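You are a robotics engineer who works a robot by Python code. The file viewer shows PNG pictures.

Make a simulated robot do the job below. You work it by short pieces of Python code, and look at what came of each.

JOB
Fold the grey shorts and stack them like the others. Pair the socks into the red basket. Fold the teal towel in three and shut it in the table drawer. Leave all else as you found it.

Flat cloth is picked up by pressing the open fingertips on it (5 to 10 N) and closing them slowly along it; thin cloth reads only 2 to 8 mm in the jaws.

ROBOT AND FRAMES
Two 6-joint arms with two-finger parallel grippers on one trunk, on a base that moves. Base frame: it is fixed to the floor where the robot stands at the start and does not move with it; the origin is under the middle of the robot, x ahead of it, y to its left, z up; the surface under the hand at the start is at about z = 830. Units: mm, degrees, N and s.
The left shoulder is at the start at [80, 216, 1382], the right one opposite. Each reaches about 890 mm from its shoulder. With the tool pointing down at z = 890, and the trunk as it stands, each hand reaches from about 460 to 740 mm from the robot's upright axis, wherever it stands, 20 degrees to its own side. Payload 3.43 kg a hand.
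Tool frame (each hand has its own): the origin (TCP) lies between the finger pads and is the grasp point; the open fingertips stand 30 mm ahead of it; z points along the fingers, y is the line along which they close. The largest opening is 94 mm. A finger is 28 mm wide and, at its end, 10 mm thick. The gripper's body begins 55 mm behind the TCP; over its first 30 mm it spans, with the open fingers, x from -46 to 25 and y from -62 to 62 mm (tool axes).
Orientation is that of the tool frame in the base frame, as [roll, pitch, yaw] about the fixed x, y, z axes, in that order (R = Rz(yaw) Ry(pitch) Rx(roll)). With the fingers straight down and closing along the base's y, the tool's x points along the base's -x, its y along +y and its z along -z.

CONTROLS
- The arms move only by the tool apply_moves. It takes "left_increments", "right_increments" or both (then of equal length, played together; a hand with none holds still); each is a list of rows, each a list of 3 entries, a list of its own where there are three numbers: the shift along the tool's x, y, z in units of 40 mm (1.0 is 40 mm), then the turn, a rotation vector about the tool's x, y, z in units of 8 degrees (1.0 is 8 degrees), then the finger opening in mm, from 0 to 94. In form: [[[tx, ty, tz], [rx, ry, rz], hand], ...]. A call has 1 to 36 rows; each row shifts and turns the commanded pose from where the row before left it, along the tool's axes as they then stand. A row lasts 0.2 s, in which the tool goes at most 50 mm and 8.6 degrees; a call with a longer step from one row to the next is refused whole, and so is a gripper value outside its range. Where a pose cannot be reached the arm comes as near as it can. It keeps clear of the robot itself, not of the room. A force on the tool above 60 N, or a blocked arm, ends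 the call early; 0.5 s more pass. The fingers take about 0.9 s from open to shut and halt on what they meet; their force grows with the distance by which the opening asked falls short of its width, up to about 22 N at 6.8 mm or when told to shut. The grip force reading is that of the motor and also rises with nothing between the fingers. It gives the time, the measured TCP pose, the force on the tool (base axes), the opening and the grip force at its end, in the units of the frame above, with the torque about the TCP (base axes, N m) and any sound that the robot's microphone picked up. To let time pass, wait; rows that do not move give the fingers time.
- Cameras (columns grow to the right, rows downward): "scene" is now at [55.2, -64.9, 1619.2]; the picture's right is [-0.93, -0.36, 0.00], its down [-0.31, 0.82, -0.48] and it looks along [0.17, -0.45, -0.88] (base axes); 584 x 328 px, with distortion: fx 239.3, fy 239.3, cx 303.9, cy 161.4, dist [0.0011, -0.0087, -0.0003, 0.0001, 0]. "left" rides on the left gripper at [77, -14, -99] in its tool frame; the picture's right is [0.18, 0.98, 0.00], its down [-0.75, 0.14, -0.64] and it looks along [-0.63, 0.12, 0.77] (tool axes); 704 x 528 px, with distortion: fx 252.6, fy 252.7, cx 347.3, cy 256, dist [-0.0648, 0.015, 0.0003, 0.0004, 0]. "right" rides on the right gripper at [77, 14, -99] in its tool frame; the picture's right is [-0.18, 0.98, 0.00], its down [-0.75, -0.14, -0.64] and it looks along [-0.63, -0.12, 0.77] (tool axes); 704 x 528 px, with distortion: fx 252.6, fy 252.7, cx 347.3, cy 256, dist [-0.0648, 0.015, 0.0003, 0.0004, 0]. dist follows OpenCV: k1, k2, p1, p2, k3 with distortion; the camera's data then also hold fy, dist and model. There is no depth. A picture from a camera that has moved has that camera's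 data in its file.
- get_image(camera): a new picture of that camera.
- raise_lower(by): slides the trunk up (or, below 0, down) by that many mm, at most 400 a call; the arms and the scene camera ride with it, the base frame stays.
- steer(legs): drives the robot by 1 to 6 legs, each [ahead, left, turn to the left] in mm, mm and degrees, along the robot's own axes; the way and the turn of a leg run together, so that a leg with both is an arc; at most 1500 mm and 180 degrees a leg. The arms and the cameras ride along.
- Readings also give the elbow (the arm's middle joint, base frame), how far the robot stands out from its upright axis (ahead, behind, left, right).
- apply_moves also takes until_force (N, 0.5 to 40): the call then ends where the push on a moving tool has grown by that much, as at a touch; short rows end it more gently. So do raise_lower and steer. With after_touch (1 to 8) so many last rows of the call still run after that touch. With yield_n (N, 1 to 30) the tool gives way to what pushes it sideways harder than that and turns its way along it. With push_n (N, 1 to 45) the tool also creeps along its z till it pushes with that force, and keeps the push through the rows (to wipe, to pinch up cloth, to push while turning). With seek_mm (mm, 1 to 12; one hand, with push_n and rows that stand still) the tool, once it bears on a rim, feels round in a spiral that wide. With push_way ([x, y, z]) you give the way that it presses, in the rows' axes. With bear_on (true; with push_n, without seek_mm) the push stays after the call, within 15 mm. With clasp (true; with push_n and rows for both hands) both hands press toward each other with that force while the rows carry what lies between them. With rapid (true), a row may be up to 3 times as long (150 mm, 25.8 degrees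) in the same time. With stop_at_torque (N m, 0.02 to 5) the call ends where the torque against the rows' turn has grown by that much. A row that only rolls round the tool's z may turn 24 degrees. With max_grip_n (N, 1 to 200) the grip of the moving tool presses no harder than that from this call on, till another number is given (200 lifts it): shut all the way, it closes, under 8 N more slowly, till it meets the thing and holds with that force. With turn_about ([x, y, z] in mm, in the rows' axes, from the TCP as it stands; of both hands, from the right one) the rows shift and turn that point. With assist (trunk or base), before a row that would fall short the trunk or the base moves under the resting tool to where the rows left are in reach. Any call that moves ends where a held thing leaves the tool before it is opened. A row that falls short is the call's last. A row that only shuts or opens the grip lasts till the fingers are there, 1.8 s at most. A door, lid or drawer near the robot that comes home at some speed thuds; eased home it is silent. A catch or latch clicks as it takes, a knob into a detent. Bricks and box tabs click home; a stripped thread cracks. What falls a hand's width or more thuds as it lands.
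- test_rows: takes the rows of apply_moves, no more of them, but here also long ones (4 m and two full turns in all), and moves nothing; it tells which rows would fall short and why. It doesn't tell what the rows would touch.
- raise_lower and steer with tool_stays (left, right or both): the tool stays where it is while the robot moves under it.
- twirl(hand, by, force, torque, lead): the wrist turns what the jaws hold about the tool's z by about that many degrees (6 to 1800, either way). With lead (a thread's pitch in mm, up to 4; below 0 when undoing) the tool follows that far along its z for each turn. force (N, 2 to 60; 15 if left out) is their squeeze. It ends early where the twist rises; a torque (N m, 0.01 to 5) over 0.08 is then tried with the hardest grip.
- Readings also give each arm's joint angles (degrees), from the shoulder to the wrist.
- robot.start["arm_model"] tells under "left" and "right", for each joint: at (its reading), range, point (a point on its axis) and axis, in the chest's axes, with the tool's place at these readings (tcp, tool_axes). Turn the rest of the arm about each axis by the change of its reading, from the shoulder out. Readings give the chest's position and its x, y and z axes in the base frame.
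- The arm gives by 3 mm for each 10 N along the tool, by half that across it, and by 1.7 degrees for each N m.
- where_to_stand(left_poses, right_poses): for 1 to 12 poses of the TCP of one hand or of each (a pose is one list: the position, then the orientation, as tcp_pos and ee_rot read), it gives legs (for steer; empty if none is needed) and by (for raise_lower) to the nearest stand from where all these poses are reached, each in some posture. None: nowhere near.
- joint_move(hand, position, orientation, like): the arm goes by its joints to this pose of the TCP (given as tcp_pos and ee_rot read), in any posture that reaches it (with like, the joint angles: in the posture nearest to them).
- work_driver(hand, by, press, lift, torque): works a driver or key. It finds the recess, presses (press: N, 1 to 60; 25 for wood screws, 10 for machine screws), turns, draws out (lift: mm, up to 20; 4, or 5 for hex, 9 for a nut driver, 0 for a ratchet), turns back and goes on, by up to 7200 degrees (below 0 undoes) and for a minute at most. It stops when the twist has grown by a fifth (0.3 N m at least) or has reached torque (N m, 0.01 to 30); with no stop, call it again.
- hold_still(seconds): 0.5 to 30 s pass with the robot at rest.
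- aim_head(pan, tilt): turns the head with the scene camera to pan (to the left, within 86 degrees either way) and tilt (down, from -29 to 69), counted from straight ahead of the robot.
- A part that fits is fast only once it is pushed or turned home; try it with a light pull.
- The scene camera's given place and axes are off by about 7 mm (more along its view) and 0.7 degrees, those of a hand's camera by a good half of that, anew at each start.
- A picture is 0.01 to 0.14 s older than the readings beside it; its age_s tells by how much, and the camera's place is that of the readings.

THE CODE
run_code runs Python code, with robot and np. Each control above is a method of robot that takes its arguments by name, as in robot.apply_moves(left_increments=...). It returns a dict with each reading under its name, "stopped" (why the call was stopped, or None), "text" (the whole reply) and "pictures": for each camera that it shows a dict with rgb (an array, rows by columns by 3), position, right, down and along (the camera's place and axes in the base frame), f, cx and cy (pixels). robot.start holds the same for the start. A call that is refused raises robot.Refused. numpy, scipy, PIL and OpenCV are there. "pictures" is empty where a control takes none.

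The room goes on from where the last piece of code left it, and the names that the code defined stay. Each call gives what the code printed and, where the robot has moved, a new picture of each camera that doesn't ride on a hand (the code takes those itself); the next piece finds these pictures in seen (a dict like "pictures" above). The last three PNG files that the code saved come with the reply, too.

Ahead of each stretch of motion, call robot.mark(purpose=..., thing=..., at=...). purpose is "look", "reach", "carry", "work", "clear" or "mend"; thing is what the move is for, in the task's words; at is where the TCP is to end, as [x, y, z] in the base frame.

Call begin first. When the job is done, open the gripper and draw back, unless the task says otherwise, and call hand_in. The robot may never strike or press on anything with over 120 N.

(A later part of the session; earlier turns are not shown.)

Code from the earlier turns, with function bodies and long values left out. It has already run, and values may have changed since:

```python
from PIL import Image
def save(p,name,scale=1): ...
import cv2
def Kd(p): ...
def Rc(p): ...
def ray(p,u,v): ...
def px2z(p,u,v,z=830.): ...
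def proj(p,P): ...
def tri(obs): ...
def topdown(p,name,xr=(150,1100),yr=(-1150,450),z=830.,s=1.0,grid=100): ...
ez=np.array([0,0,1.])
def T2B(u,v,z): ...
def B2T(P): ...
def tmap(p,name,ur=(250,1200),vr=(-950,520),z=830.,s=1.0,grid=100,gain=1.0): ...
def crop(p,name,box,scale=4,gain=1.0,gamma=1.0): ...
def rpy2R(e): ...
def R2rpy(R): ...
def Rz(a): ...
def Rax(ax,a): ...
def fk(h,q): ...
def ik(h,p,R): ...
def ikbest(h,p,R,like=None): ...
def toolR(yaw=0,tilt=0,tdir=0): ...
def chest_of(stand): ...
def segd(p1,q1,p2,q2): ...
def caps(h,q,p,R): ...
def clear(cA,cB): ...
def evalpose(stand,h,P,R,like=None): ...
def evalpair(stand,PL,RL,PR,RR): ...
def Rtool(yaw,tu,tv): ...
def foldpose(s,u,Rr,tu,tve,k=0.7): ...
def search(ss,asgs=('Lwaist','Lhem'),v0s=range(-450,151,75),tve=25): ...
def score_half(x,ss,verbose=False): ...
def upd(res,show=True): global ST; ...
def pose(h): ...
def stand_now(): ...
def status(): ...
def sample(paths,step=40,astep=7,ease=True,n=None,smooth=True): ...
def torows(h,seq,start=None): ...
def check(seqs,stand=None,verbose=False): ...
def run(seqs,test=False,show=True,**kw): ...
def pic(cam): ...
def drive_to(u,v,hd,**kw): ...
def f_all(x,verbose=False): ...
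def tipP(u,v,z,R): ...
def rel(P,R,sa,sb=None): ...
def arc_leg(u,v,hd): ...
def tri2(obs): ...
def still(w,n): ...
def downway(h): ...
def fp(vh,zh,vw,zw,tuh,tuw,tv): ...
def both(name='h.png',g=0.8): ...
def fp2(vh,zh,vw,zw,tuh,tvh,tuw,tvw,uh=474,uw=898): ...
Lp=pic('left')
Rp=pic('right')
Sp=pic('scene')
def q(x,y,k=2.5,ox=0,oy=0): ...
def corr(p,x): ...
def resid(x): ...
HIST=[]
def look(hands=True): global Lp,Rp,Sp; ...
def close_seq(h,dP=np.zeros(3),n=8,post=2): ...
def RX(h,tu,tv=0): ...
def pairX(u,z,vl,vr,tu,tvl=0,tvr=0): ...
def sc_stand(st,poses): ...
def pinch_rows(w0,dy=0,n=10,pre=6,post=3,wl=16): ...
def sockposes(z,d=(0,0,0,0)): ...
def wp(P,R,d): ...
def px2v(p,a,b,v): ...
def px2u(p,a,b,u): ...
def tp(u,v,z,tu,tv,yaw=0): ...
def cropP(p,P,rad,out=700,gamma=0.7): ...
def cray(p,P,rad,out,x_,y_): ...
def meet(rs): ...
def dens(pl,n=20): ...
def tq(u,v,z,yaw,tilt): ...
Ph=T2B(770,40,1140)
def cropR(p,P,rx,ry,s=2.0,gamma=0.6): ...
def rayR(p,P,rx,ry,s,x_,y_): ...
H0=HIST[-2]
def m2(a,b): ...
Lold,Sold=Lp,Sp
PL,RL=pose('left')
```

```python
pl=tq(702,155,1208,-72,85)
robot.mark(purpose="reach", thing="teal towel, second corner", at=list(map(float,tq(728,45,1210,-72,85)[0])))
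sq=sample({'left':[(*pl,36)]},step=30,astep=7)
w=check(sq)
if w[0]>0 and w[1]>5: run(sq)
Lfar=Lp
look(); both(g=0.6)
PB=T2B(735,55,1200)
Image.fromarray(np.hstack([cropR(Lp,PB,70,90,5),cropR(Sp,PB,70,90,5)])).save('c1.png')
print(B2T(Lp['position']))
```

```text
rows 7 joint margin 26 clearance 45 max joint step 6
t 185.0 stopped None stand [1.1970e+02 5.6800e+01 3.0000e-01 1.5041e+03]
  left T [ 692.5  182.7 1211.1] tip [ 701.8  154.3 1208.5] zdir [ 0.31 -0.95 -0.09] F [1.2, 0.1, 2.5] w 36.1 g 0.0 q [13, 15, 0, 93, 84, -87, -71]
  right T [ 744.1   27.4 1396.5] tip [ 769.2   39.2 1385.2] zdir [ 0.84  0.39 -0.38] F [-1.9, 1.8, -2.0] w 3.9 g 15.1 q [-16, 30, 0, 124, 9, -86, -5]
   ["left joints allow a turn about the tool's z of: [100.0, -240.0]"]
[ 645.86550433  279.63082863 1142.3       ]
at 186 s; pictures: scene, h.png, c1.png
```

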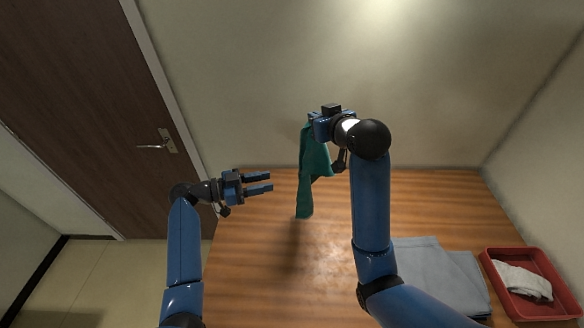

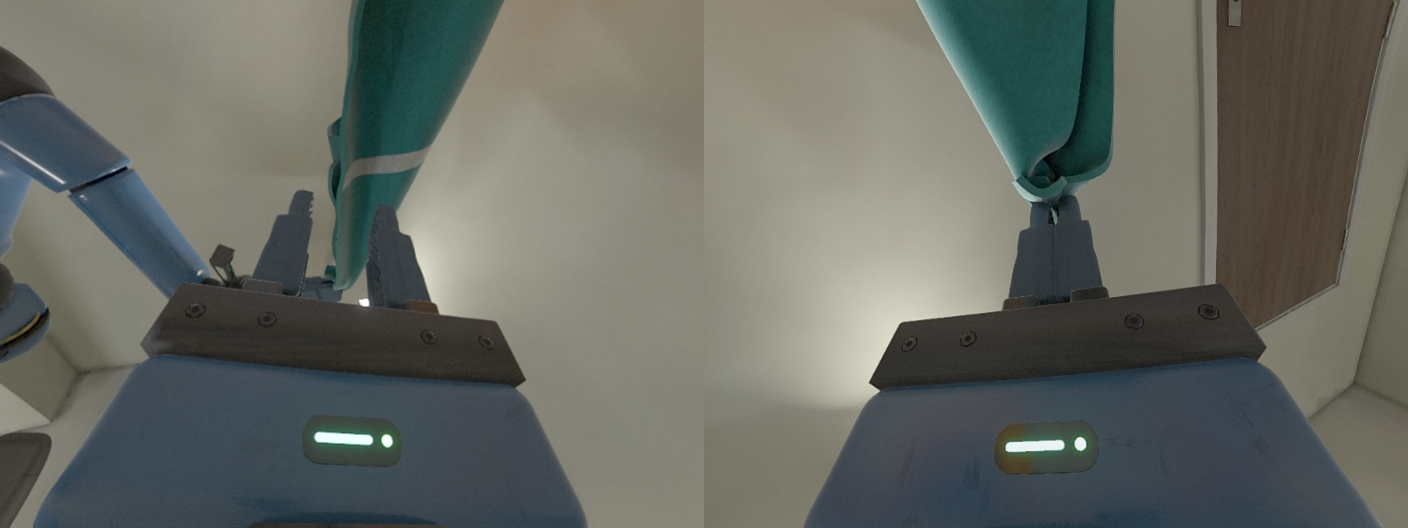

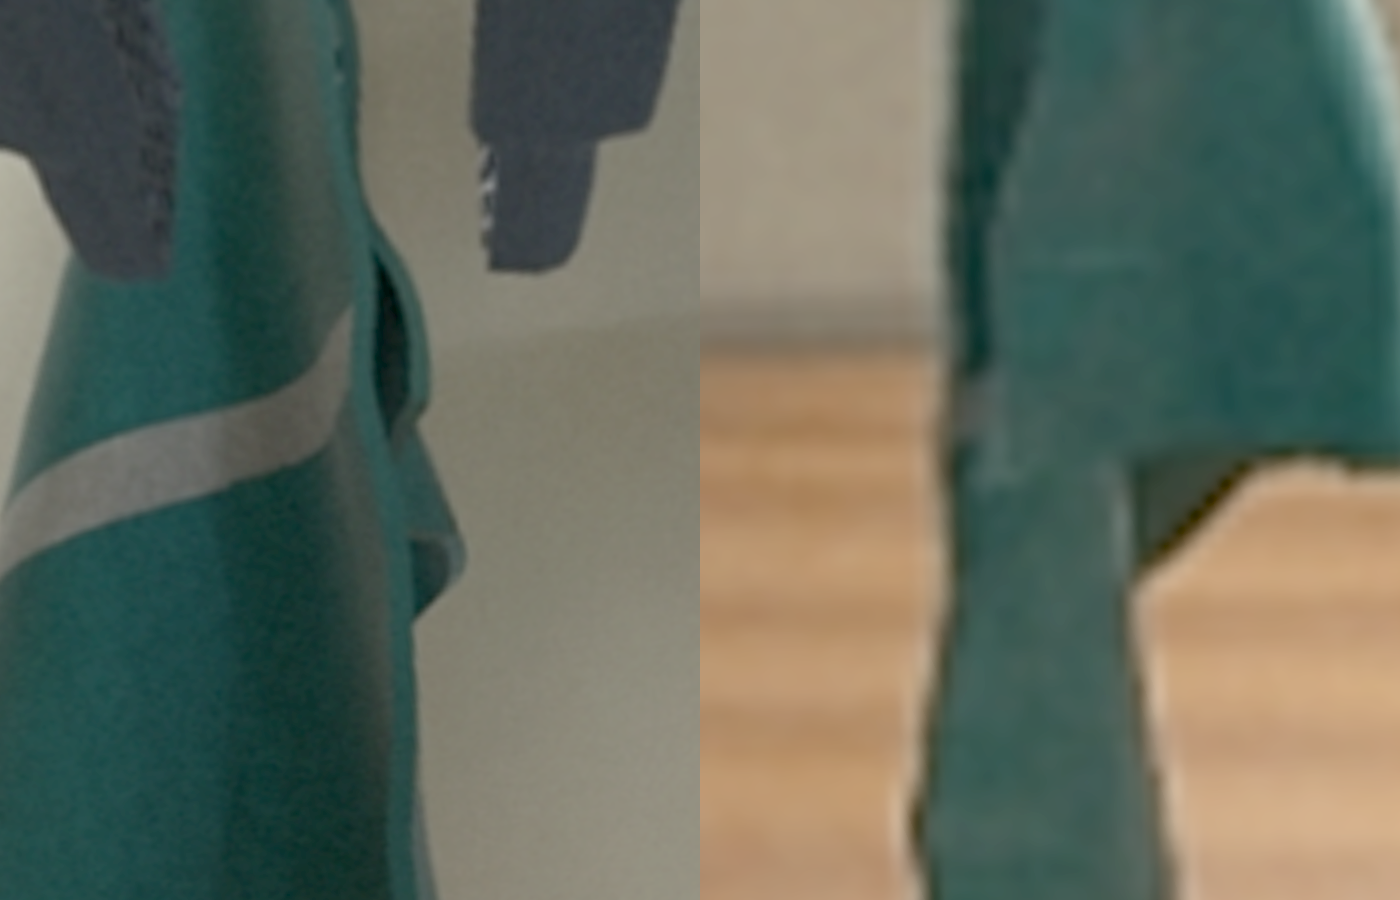

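```python
def r_now(x,y): return rayR(Lp,PB,70,90,5,x,y)
def r_far(x,y): return rayR(Lfar,Ph,90,240,2.2,x,y)
def r_sc(x,y): return rayR(Sp,PB,70,90,5,x,y)
def show(n,rs): X,e=meet(rs); print(n,B2T(X).round(1),round(e,1))
Image.fromarray(np.hstack([cropR(Lfar,PB,70,90,5),cropR(Lp,PB,70,90,5)])).save('c1.png')
show('B hands',[r_now(420,412),r_far(272,415)]); show('B all',[r_now(420,412),r_far(272,415),r_sc(275,480)]); show('B now+scene',[r_now(420,412),r_sc(275,480)])
show('stripe top at edge',[r_now(355,300),r_far(222,358)]); show('stripe bottom',[r_now(350,390),r_far(224,390)])
show('fold tip',[r_now(465,560),r_far(342,437)])
```

```text
B hands [ 713.4   65.6 1192.7] 10.5
B all [ 718.3   65.2 1196.4] 14.9
B now+scene [ 718.5   68.5 1205. ] 3.5
stripe top at edge [ 716.2   92.3 1208.7] 7.7
stripe bottom [ 722.6   81.5 1197.7] 6.3
fold tip [ 735.   -25.2 1186.8] 2.0
at 186 s; pictures: c1.png
```

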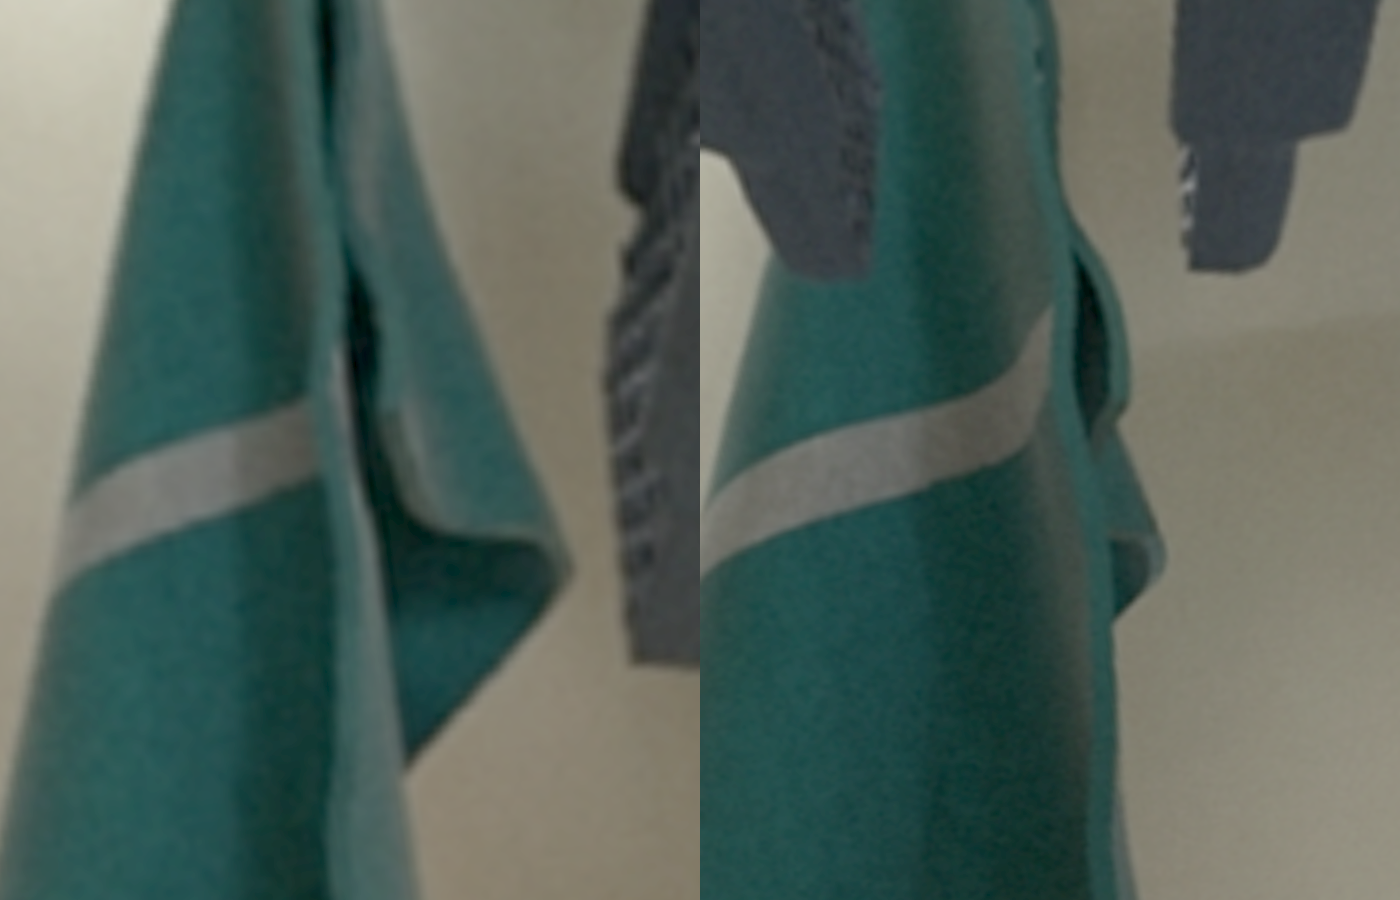

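```python
def r_f2(x,y): return rayR(Lfar,PB,70,90,5,x,y)
show('B hands',[r_now(420,412),r_f2(385,408)]); show('B all',[r_now(420,412),r_f2(385,408),r_sc(275,480)])
show('AD edge at stripe top',[r_now(360,298),r_f2(326,345)])
def curve(pa,fa,pb,fb):
    db=dens(pb)
    for p_ in pa:
        X,e=min((meet([fa(*p_),fb(*b)]) for b in db),key=lambda t:t[1]); print('  ',B2T(X).round(),round(e,1))
print('AB edge'); curve([(420,412),(424,360),(415,300),(390,250),(365,210)],r_now,[(385,420),(385,408),(385,340),(372,285),(350,240),(340,150),(338,50)],r_f2)
print('AD edge'); curve([(352,200),(362,300),(368,400),(385,480),(400,560),(402,700)],r_now,[(312,100),(325,220),(330,300),(322,400),(330,500),(340,620),(338,750),(330,850)],r_f2)
print('BC edge'); curve([(412,425),(398,450)],r_now,[(385,408),(392,450),(405,500),(430,530),(500,535)],r_f2)
```

```text
B hands [ 716.1   67.4 1203.5] 0.6
B all [ 718.    67.8 1204.9] 4.3
AD edge at stripe top [ 721.8   80.4 1218.1] 3.5
AB edge
   [ 716.   68. 1203.] 0.0
   [ 714.   70. 1212.] 0.0
   [ 716.   71. 1224.] 0.1
   [ 721.   71. 1234.] 0.0
   [ 728.   65. 1246.] 0.0
AD edge
   [ 728.   72. 1246.] 0.2
   [ 726.   73. 1225.] 0.2
   [ 722.   79. 1203.] 0.1
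   [ 718.   82. 1187.] 0.2
   [ 714.   85. 1173.] 0.2
   [ 715.   83. 1150.] 0.0
BC edge
   [ 719.   63. 1202.] 0.1
   [ 725.   54. 1199.] 0.0
at 186 s; pictures: none, as the robot has not moved
```

```python
pl0=tq(680,105,1215,-62,85); pl=tq(696.5,76.5,1213,-60,85)
robot.mark(purpose="reach", thing="teal towel, second corner", at=list(map(float,tq(716,43,1211,-60,85)[0])))
sq=sample({'left':[(*pl0,30),(*pl,30)]},step=18,astep=6)
w=check(sq)
if w[0]>0 and w[1]>5: run(sq)
Lmid=Lp
look()
PB=T2B(716,68,1212)
Image.fromarray(np.hstack([cropR(Lp,PB,45,55,8),cropR(Sp,PB,45,55,8)])).save('c1.png')
crop(Lp,'c2.png',(270,110,430,290),6,gamma=0.6)
```

```text
rows 7 joint margin 29 clearance 73 max joint step 5
t 188.3 stopped None stand [1.1960e+02 5.6900e+01 3.0000e-01 1.5041e+03]
  left T [ 681.5  103.1 1215.5] tip [ 696.4   77.2 1212.9] zdir [ 0.49 -0.86 -0.09] F [0.7, 1.0, 1.9] w 30.0 g 0.1 q [1, 6, 0, 106, 73, -66, -63]
  right T [ 744.1   27.5 1396.5] tip [ 769.2   39.3 1385.2] zdir [ 0.84  0.39 -0.38] F [-1.5, 1.6, -0.6] w 3.9 g 15.6 q [-16, 30, 0, 124, 9, -86, -5]
   ["left joints allow a turn about the tool's z of: [110.0, -230.0]"]
at 188 s; pictures: scene, c1.png, c2.png
```

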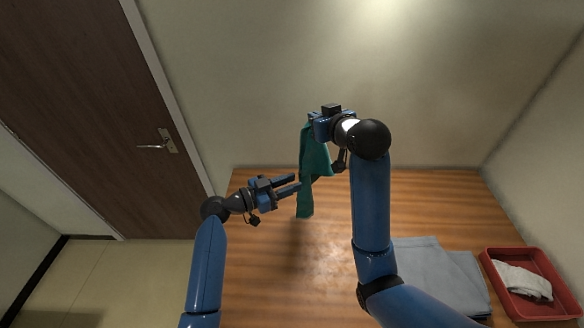

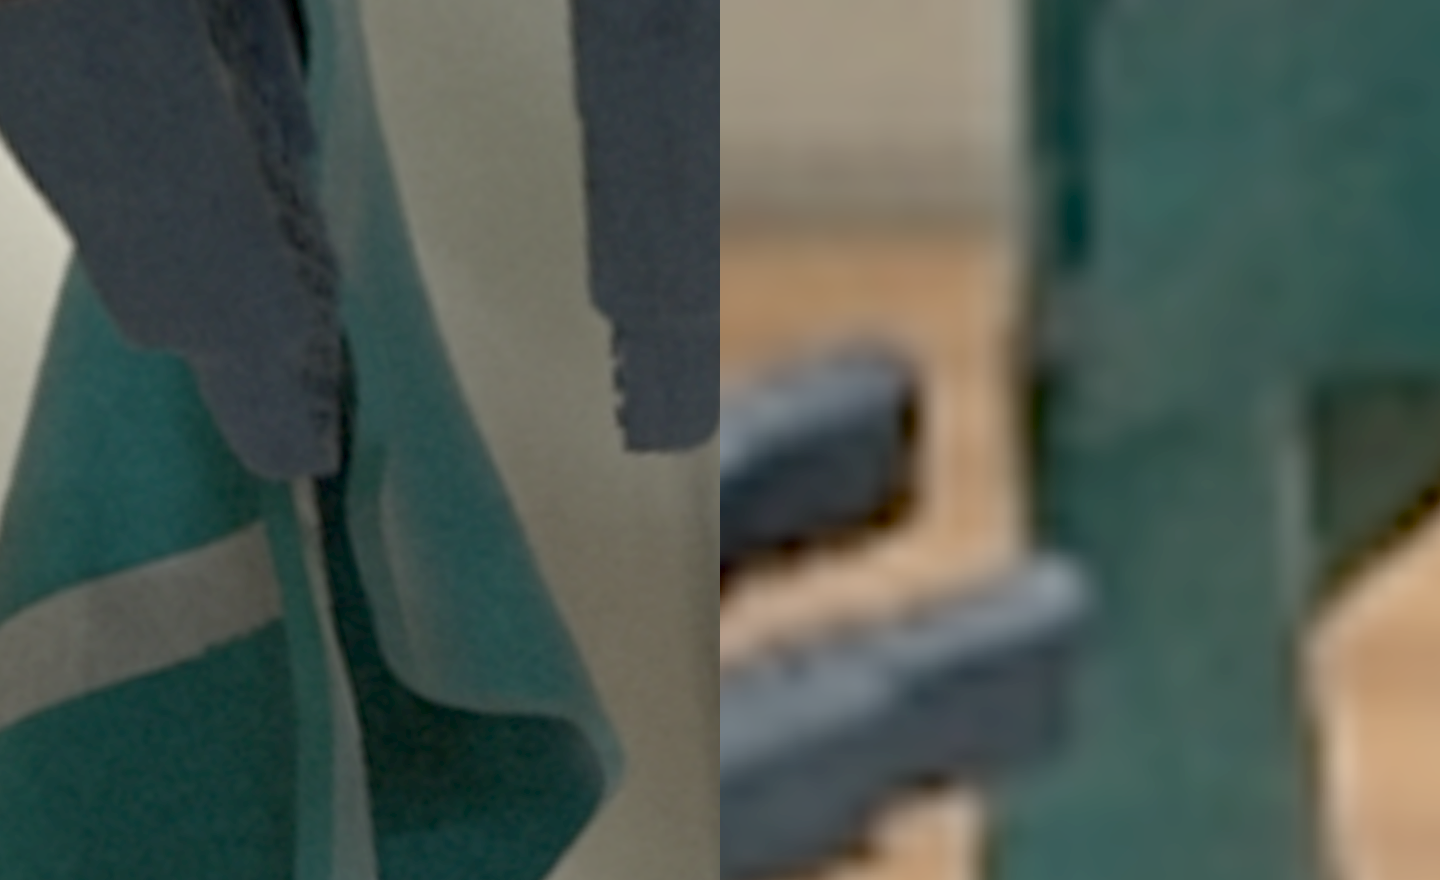

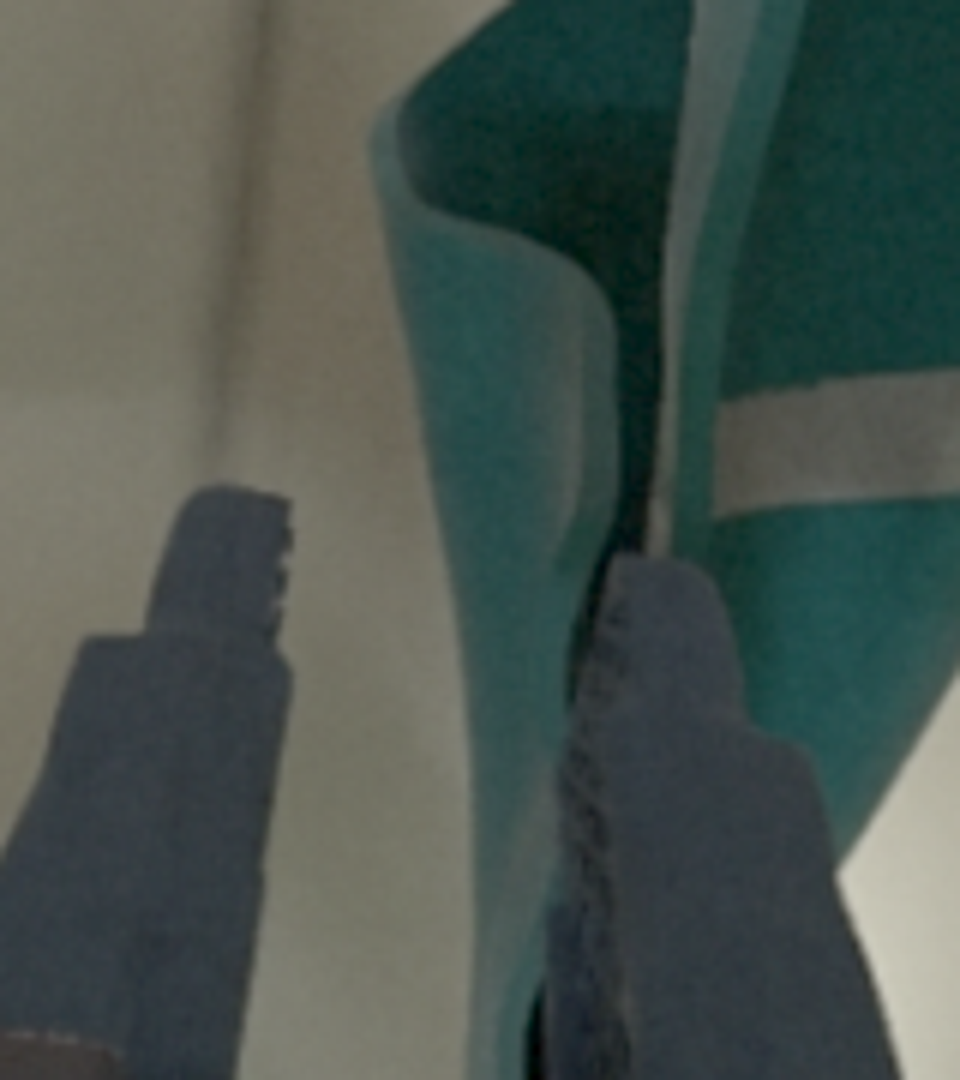

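```python
PL,RL=pose('left')
def toolc(X): return (RL.T@(X-PL)).round(1)
PB0=T2B(735,55,1200)
def r_mid(x,y): return rayR(Lmid,PB0,70,90,5,x,y)
def r_f2(x,y): return rayR(Lfar,PB0,70,90,5,x,y)
def r_now(x,y): return rayR(Lp,PB,45,55,8,x,y)
def r_sc(x,y): return rayR(Sp,PB,45,55,8,x,y)
for n,rs in (('B',[r_now(370,452),r_mid(420,412),r_f2(385,408)]),('B w/o far',[r_now(370,452),r_mid(420,412)])):
    X,e=meet(rs); print(n,B2T(X).round(1),toolc(X),round(e,1))
db=dens([(352,200),(362,300),(368,400),(385,480),(400,560),(402,700)])
for p_ in [(278,490),(295,560),(305,620),(312,700)]:
    X,e=min((meet([r_now(*p_),r_mid(*b)]) for b in db),key=lambda t:t[1]); print('AD',B2T(X).round(),toolc(X),round(e,1))
# where the fingertips' lower inner corners appear, on the plane tool z=30
for p_ in [(340,470),(624,450)]:
    o,w_=r_now(*p_); o_=RL.T@(o-PL); w2=RL.T@w_; print('tip corner',(o_+w2*(30-o_[2])/w2[2]).round(1))
```

```text
B [ 712.8   71.9 1204.1] [ 7.6 11.7 43.4] 4.1
B w/o far [ 713.7   70.3 1205.3] [ 6.2 11.7 45.1] 3.6
AD [ 724.   75. 1205.] [ 6.2 22.5 46.5] 0.1
AD [ 723.   72. 1197.] [14.2 20.6 49.3] 0.1
AD [ 721.   72. 1189.] [22.4 19.1 49. ] 0.2
AD [ 719.   73. 1179.] [32.4 17.7 48.1] 0.1
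tip corner [12.2 11.4 30. ]
tip corner [ 12.1 -19.1  30. ]
at 188 s; pictures: none, as the robot has not moved
```

```python
PL,RL=pose('left')
def tl(x,y,z): return PL+RL@np.array([x,y,z],float)
seq=[(tl(2,2.5,4),RL,30),(tl(3,3.4,9),RL,30),(tl(3,3.6,14),RL,30),(tl(3,4.2,20),RL,30),(tl(3,4.6,27),RL,30),(tl(3,4.6,34),RL,30),(tl(2,4.6,38),RL,30)]
run({'left':seq})
look()
Image.fromarray(np.hstack([cropR(Lp,PB,45,55,8),cropR(Sp,PB,45,55,8)])).save('c1.png')
crop(Lp,'c2.png',(270,110,430,290),6,gamma=0.6)
```

```text
t 190.3 stopped None stand [1.1960e+02 5.6900e+01 3.0000e-01 1.5041e+03]
  left T [ 704.3   73.  1210.1] tip [ 719.2   47.1 1207.5] zdir [ 0.49 -0.86 -0.09] F [1.0, 0.9, 2.9] w 30.0 g 0.1 q [-4, 9, 0, 101, 72, -62, -63]
  right T [ 744.2   27.4 1396.4] tip [ 769.3   39.3 1385.1] zdir [ 0.84  0.39 -0.38] F [-1.2, 1.6, -0.5] w 3.9 g 15.9 q [-16, 30, 0, 124, 9, -86, -5]
   ["left joints allow a turn about the tool's z of: [110.0, -230.0]"]
at 192 s; pictures: scene, c1.png, c2.png
```

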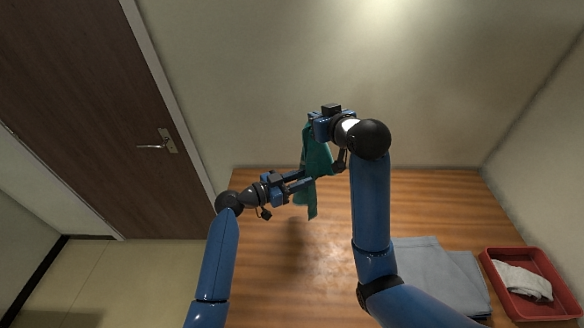

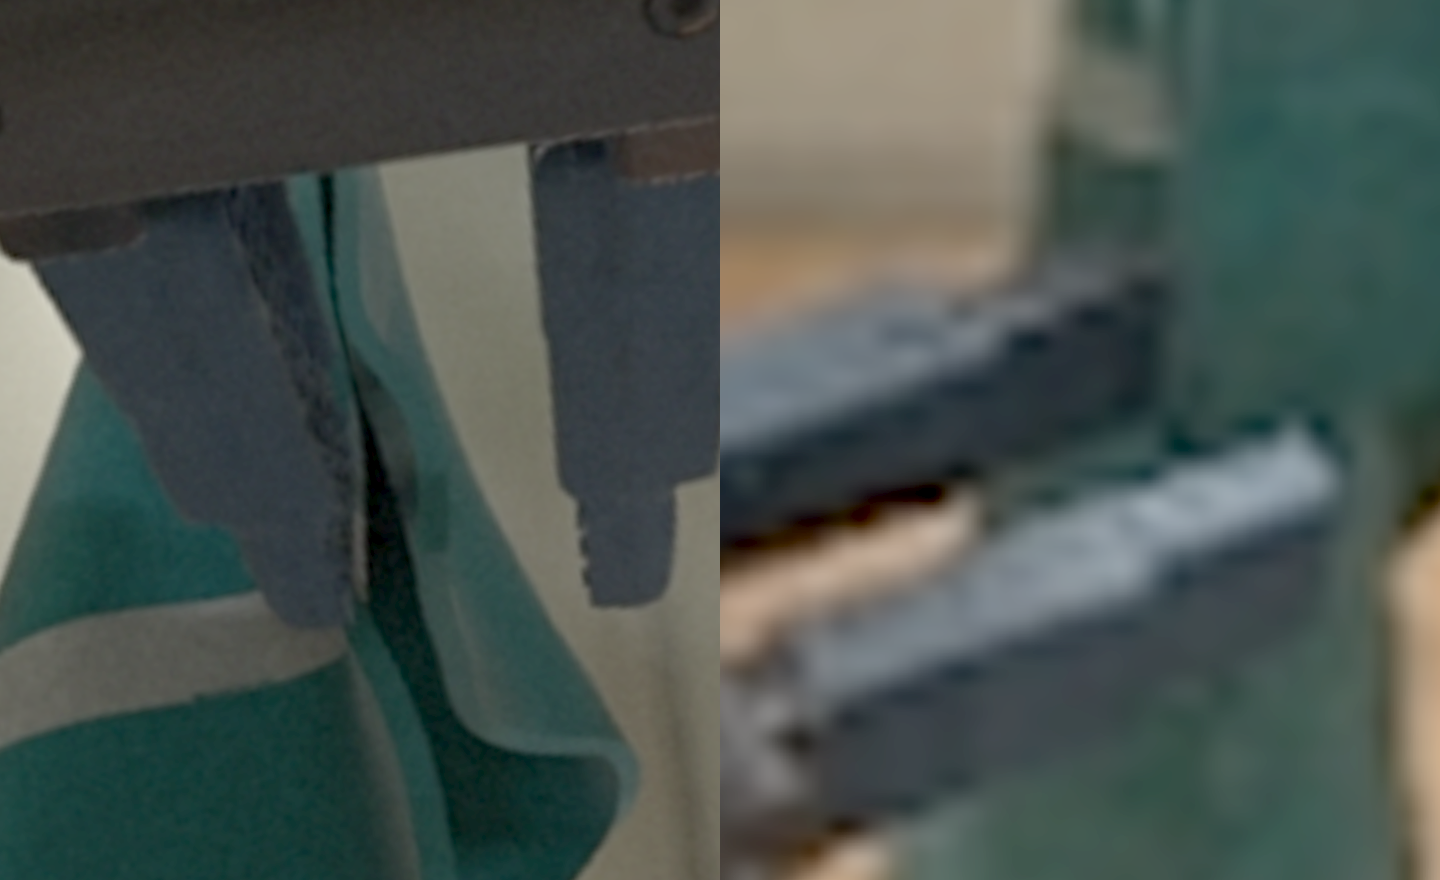

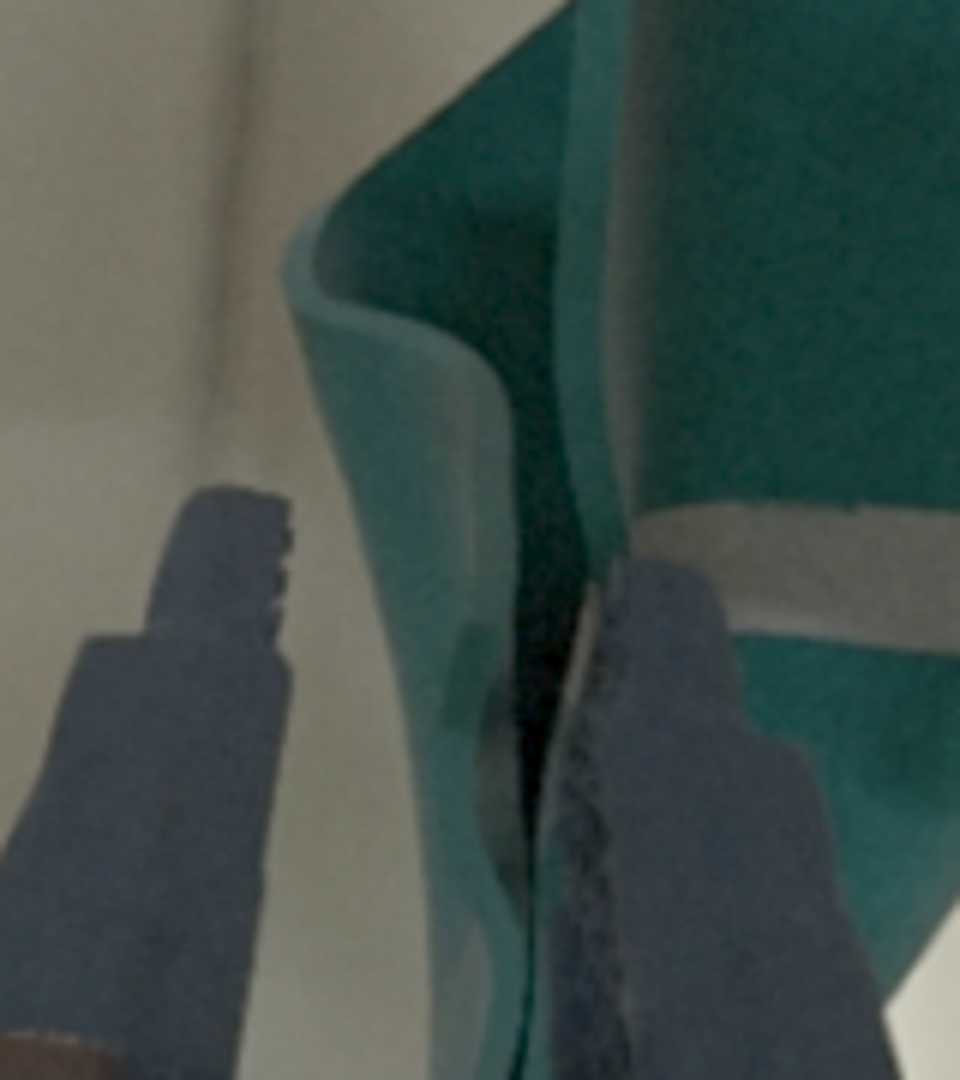

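```python
P1,R1=PL.copy(),RL.copy()
def t1(x,y,z): return P1+R1@np.array([x,y,z],float)
robot.mark(purpose="mend", thing="teal towel, second corner", at=list(map(float,t1(28,10,40))))
sq=sample({'left':[(t1(4,3,10),R1,30),(t1(26,-10,8),R1,30),(t1(28,-11,24),R1,30),(t1(28,-8,40),R1,30),(t1(28,10,40),R1,30)]},step=9)
w=check(sq); run(sq)
look()
Image.fromarray(np.hstack([cropR(Lp,PB,45,55,8),cropR(Sp,PB,45,55,8)])).save('c1.png')
crop(Lp,'c2.png',(270,110,430,300),5.5,gamma=0.6)
```

```text
rows 14 joint margin 42 clearance 68 max joint step 2
t 195.9 stopped None stand [1.1970e+02 5.7000e+01 3.0000e-01 1.5041e+03]
  left T [ 708.8   75.2 1184.3] tip [ 723.7   49.2 1181.7] zdir [ 0.49 -0.86 -0.09] F [0.6, 0.9, 3.5] w 30.0 g 0.0 q [-3, 9, 0, 97, 75, -60, -69]
  right T [ 744.1   27.5 1396.4] tip [ 769.3   39.4 1385.1] zdir [ 0.84  0.39 -0.38] F [-1.2, 1.6, -0.7] w 3.9 g 15.5 q [-16, 30, 0, 124, 9, -86, -5]
   ["left joints allow a turn about the tool's z of: [100.0, -240.0]"]
at 198 s; pictures: scene, c1.png, c2.png
```

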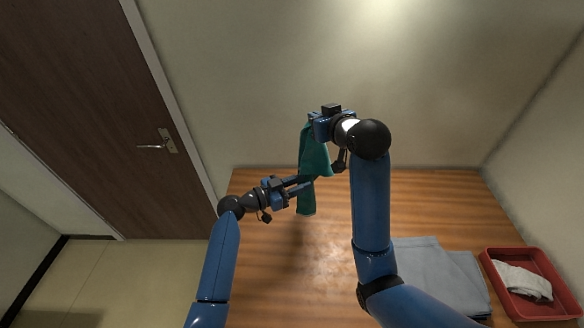

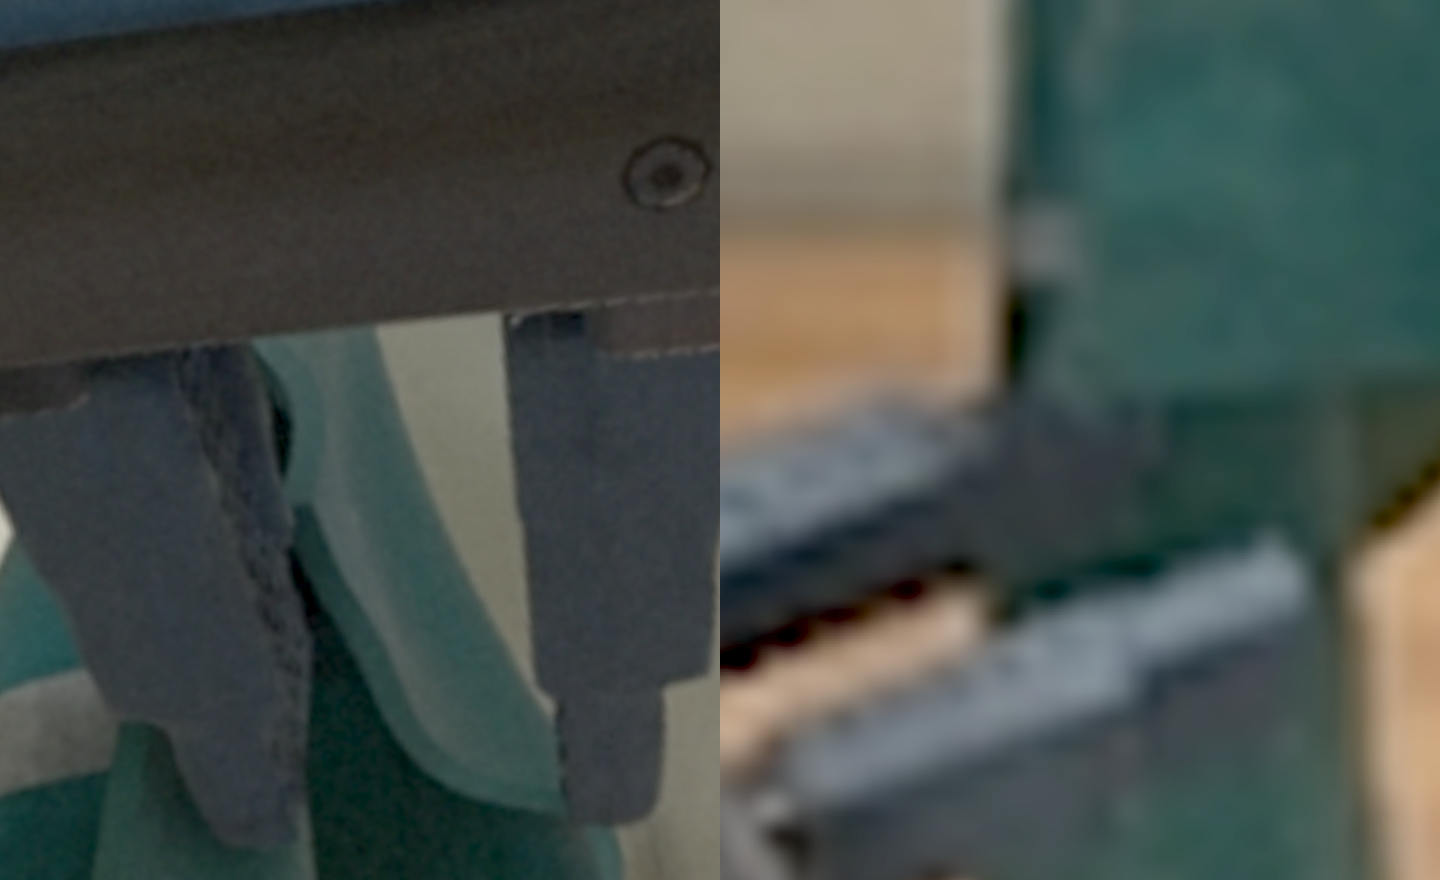

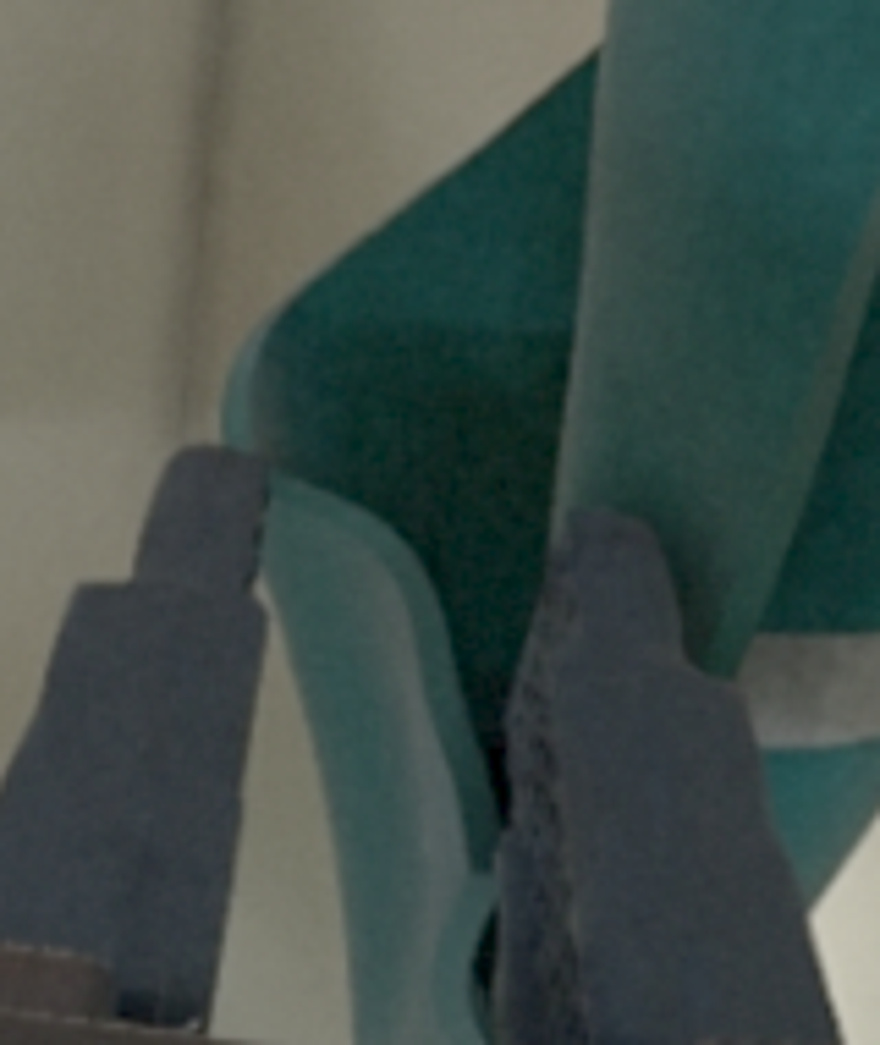

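```python
PL,RL=pose('left')
X,e=meet([r_now(300,503),r_sc(365,395)]); print('B',B2T(X).round(),toolc(X),e)
for p_ in [(300,503),(335,600),(385,720)]:
    o,w_=r_now(*p_); o_=RL.T@(o-PL); w2=RL.T@w_; print([(o_+w2*(x-o_[0])/w2[0]).round(1).tolist() for x in (-22,-17)])
run({'left':[(t1(28,14,40),R1,30),(t1(27,18,40),R1,30),(t1(22,19,40),R1,30),(t1(16,19,40),R1,30)]})
look()
Image.fromarray(np.hstack([cropR(Lp,PB,45,55,8),cropR(Sp,PB,45,55,8)])).save('c1.png')
crop(Lp,'c2.png',(270,110,430,300),5.5,gamma=0.6)
```

```text
B [ 727.   67. 1208.] [-25.   11.6  13.8] 0.43176474877324605
[[-22.0, 10.6, 10.9], [-17.0, 9.3, 5.3]]
[[-22.0, 9.4, 31.1], [-17.0, 8.2, 24.5]]
[[-22.0, 6.6, 62.1], [-17.0, 5.6, 54.0]]
t 200.7 stopped None stand [1.1950e+02 5.6900e+01 3.0000e-01 1.5041e+03]
  left T [ 717.4   79.3 1196.1] tip [ 732.2   53.4 1193.5] zdir [ 0.49 -0.87 -0.09] F [2.6, 0.6, 1.5] w 30.0 g 0.1 q [-2, 11, 0, 97, 74, -62, -67]
  right T [ 744.    27.3 1396.5] tip [ 769.1   39.2 1385.2] zdir [ 0.84  0.39 -0.38] F [-1.2, 1.6, -0.5] w 3.9 g 15.9 q [-16, 30, 0, 124, 9, -86, -5]
   ["left joints allow a turn about the tool's z of: [100.0, -240.0]"]
at 203 s; pictures: scene, c1.png, c2.png
```

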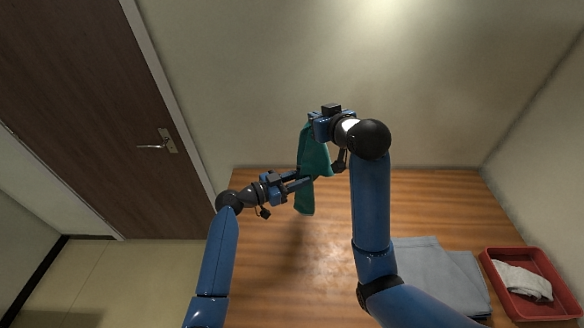

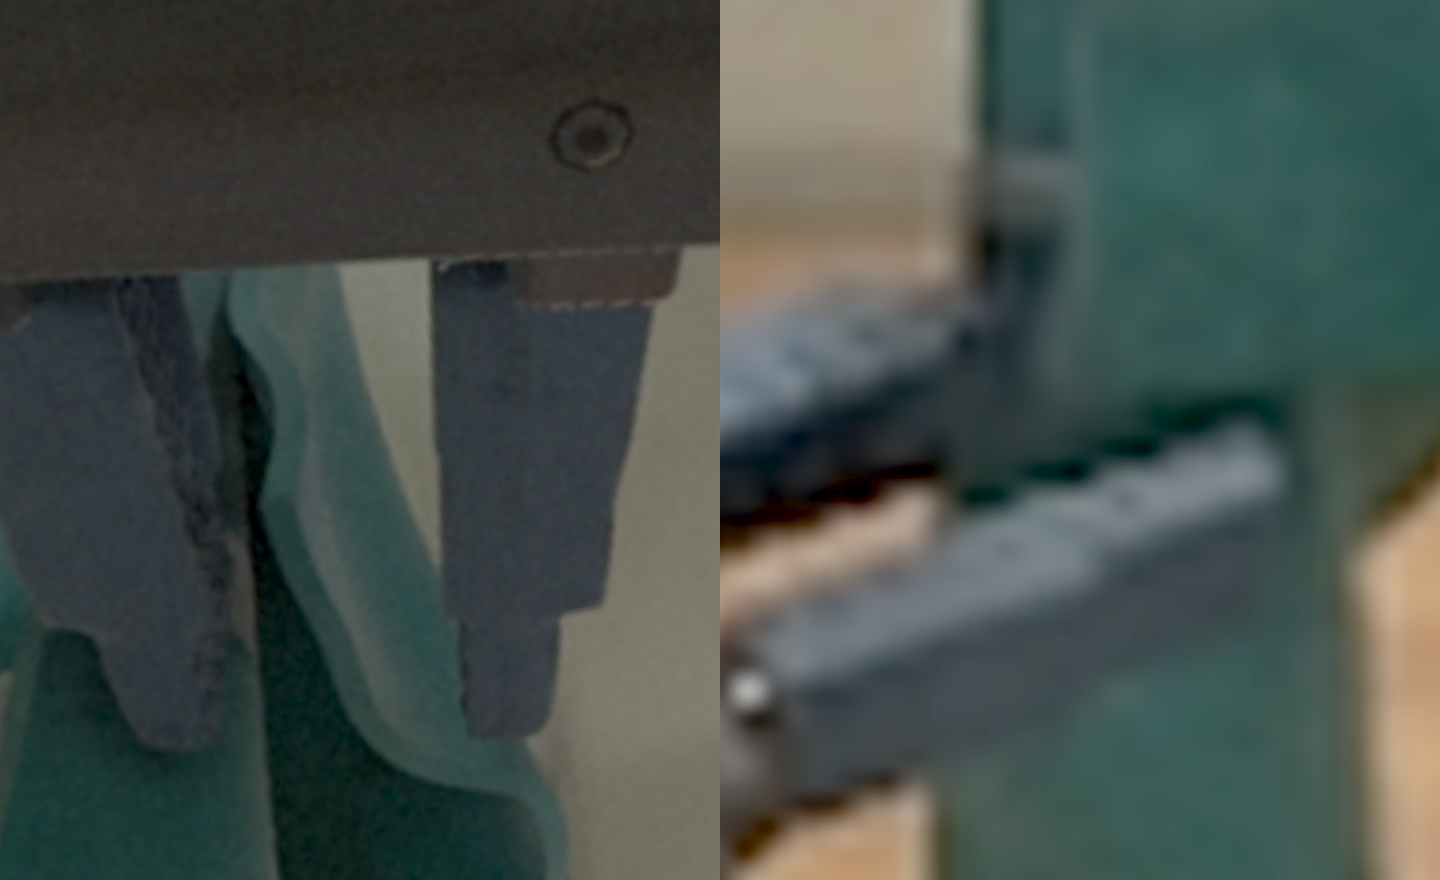

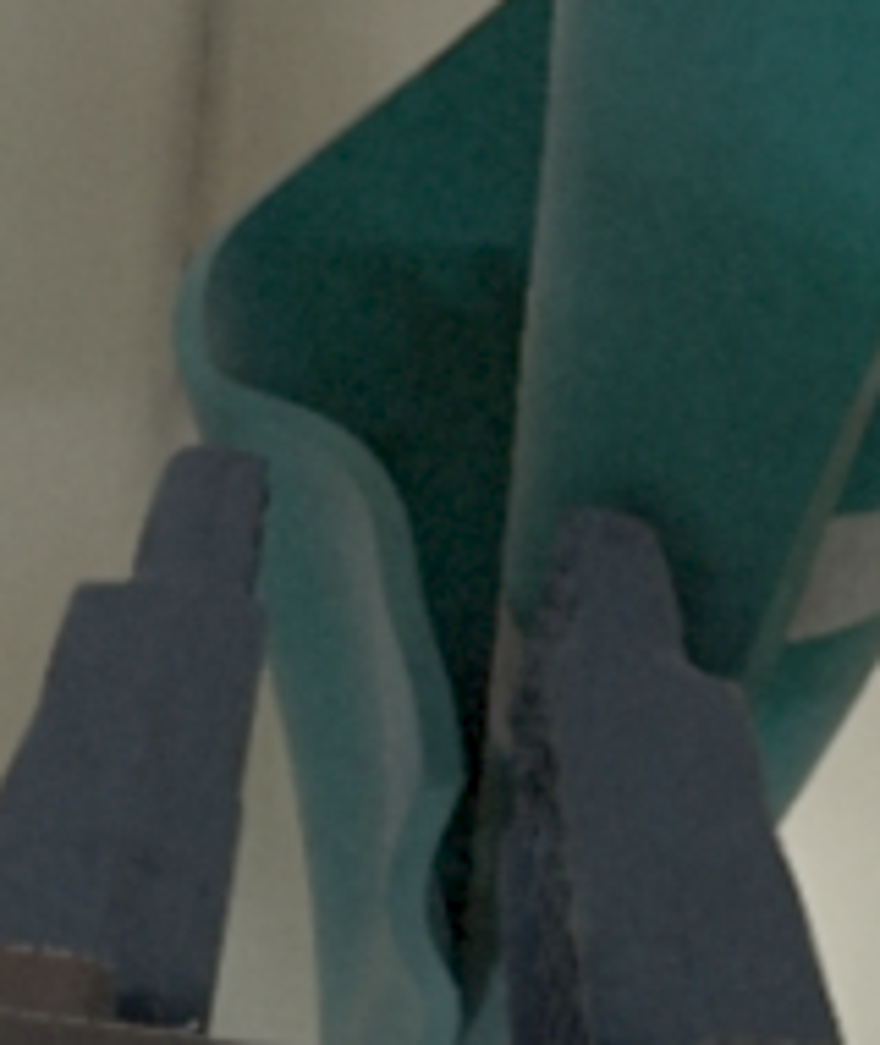

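```python
robot.mark(purpose="work", thing="teal towel, grip the second corner", at=list(map(float,t1(-11,21,45))))
run({'left':[(t1(10,20,41),R1,30),(t1(2,20.5,42),R1,30),(t1(-6,21,44),R1,30),(t1(-11,21,45),R1,30)]},show=False)
look()
crop(Lp,'c2.png',(270,110,430,300),5,gamma=0.6)
PL,RL=pose('left')
Image.fromarray(np.hstack([cropR(Lp,PB,45,55,8),cropR(Sp,PB,45,55,8)])).save('c1.png')
status()
```

```text
t 204.0 stopped None stand [1.1980e+02 5.6900e+01 3.0000e-01 1.5041e+03]
  left T [ 722.4   73.6 1221.6] tip [ 737.2   47.6 1219. ] zdir [ 0.49 -0.86 -0.09] F [1.1, 0.3, 2.5] w 30.0 g 0.1 q [-3, 12, 0, 99, 72, -62, -62]
  right T [ 744.2   27.4 1396.4] tip [ 769.3   39.3 1385.1] zdir [ 0.84  0.39 -0.38] F [-1.2, 1.6, -0.5] w 3.9 g 15.0 q [-16, 30, 0, 124, 9, -86, -5]
   ["left joints allow a turn about the tool's z of: [110.0, -230.0]"]
at 204 s; pictures: scene, c2.png, c1.png
```

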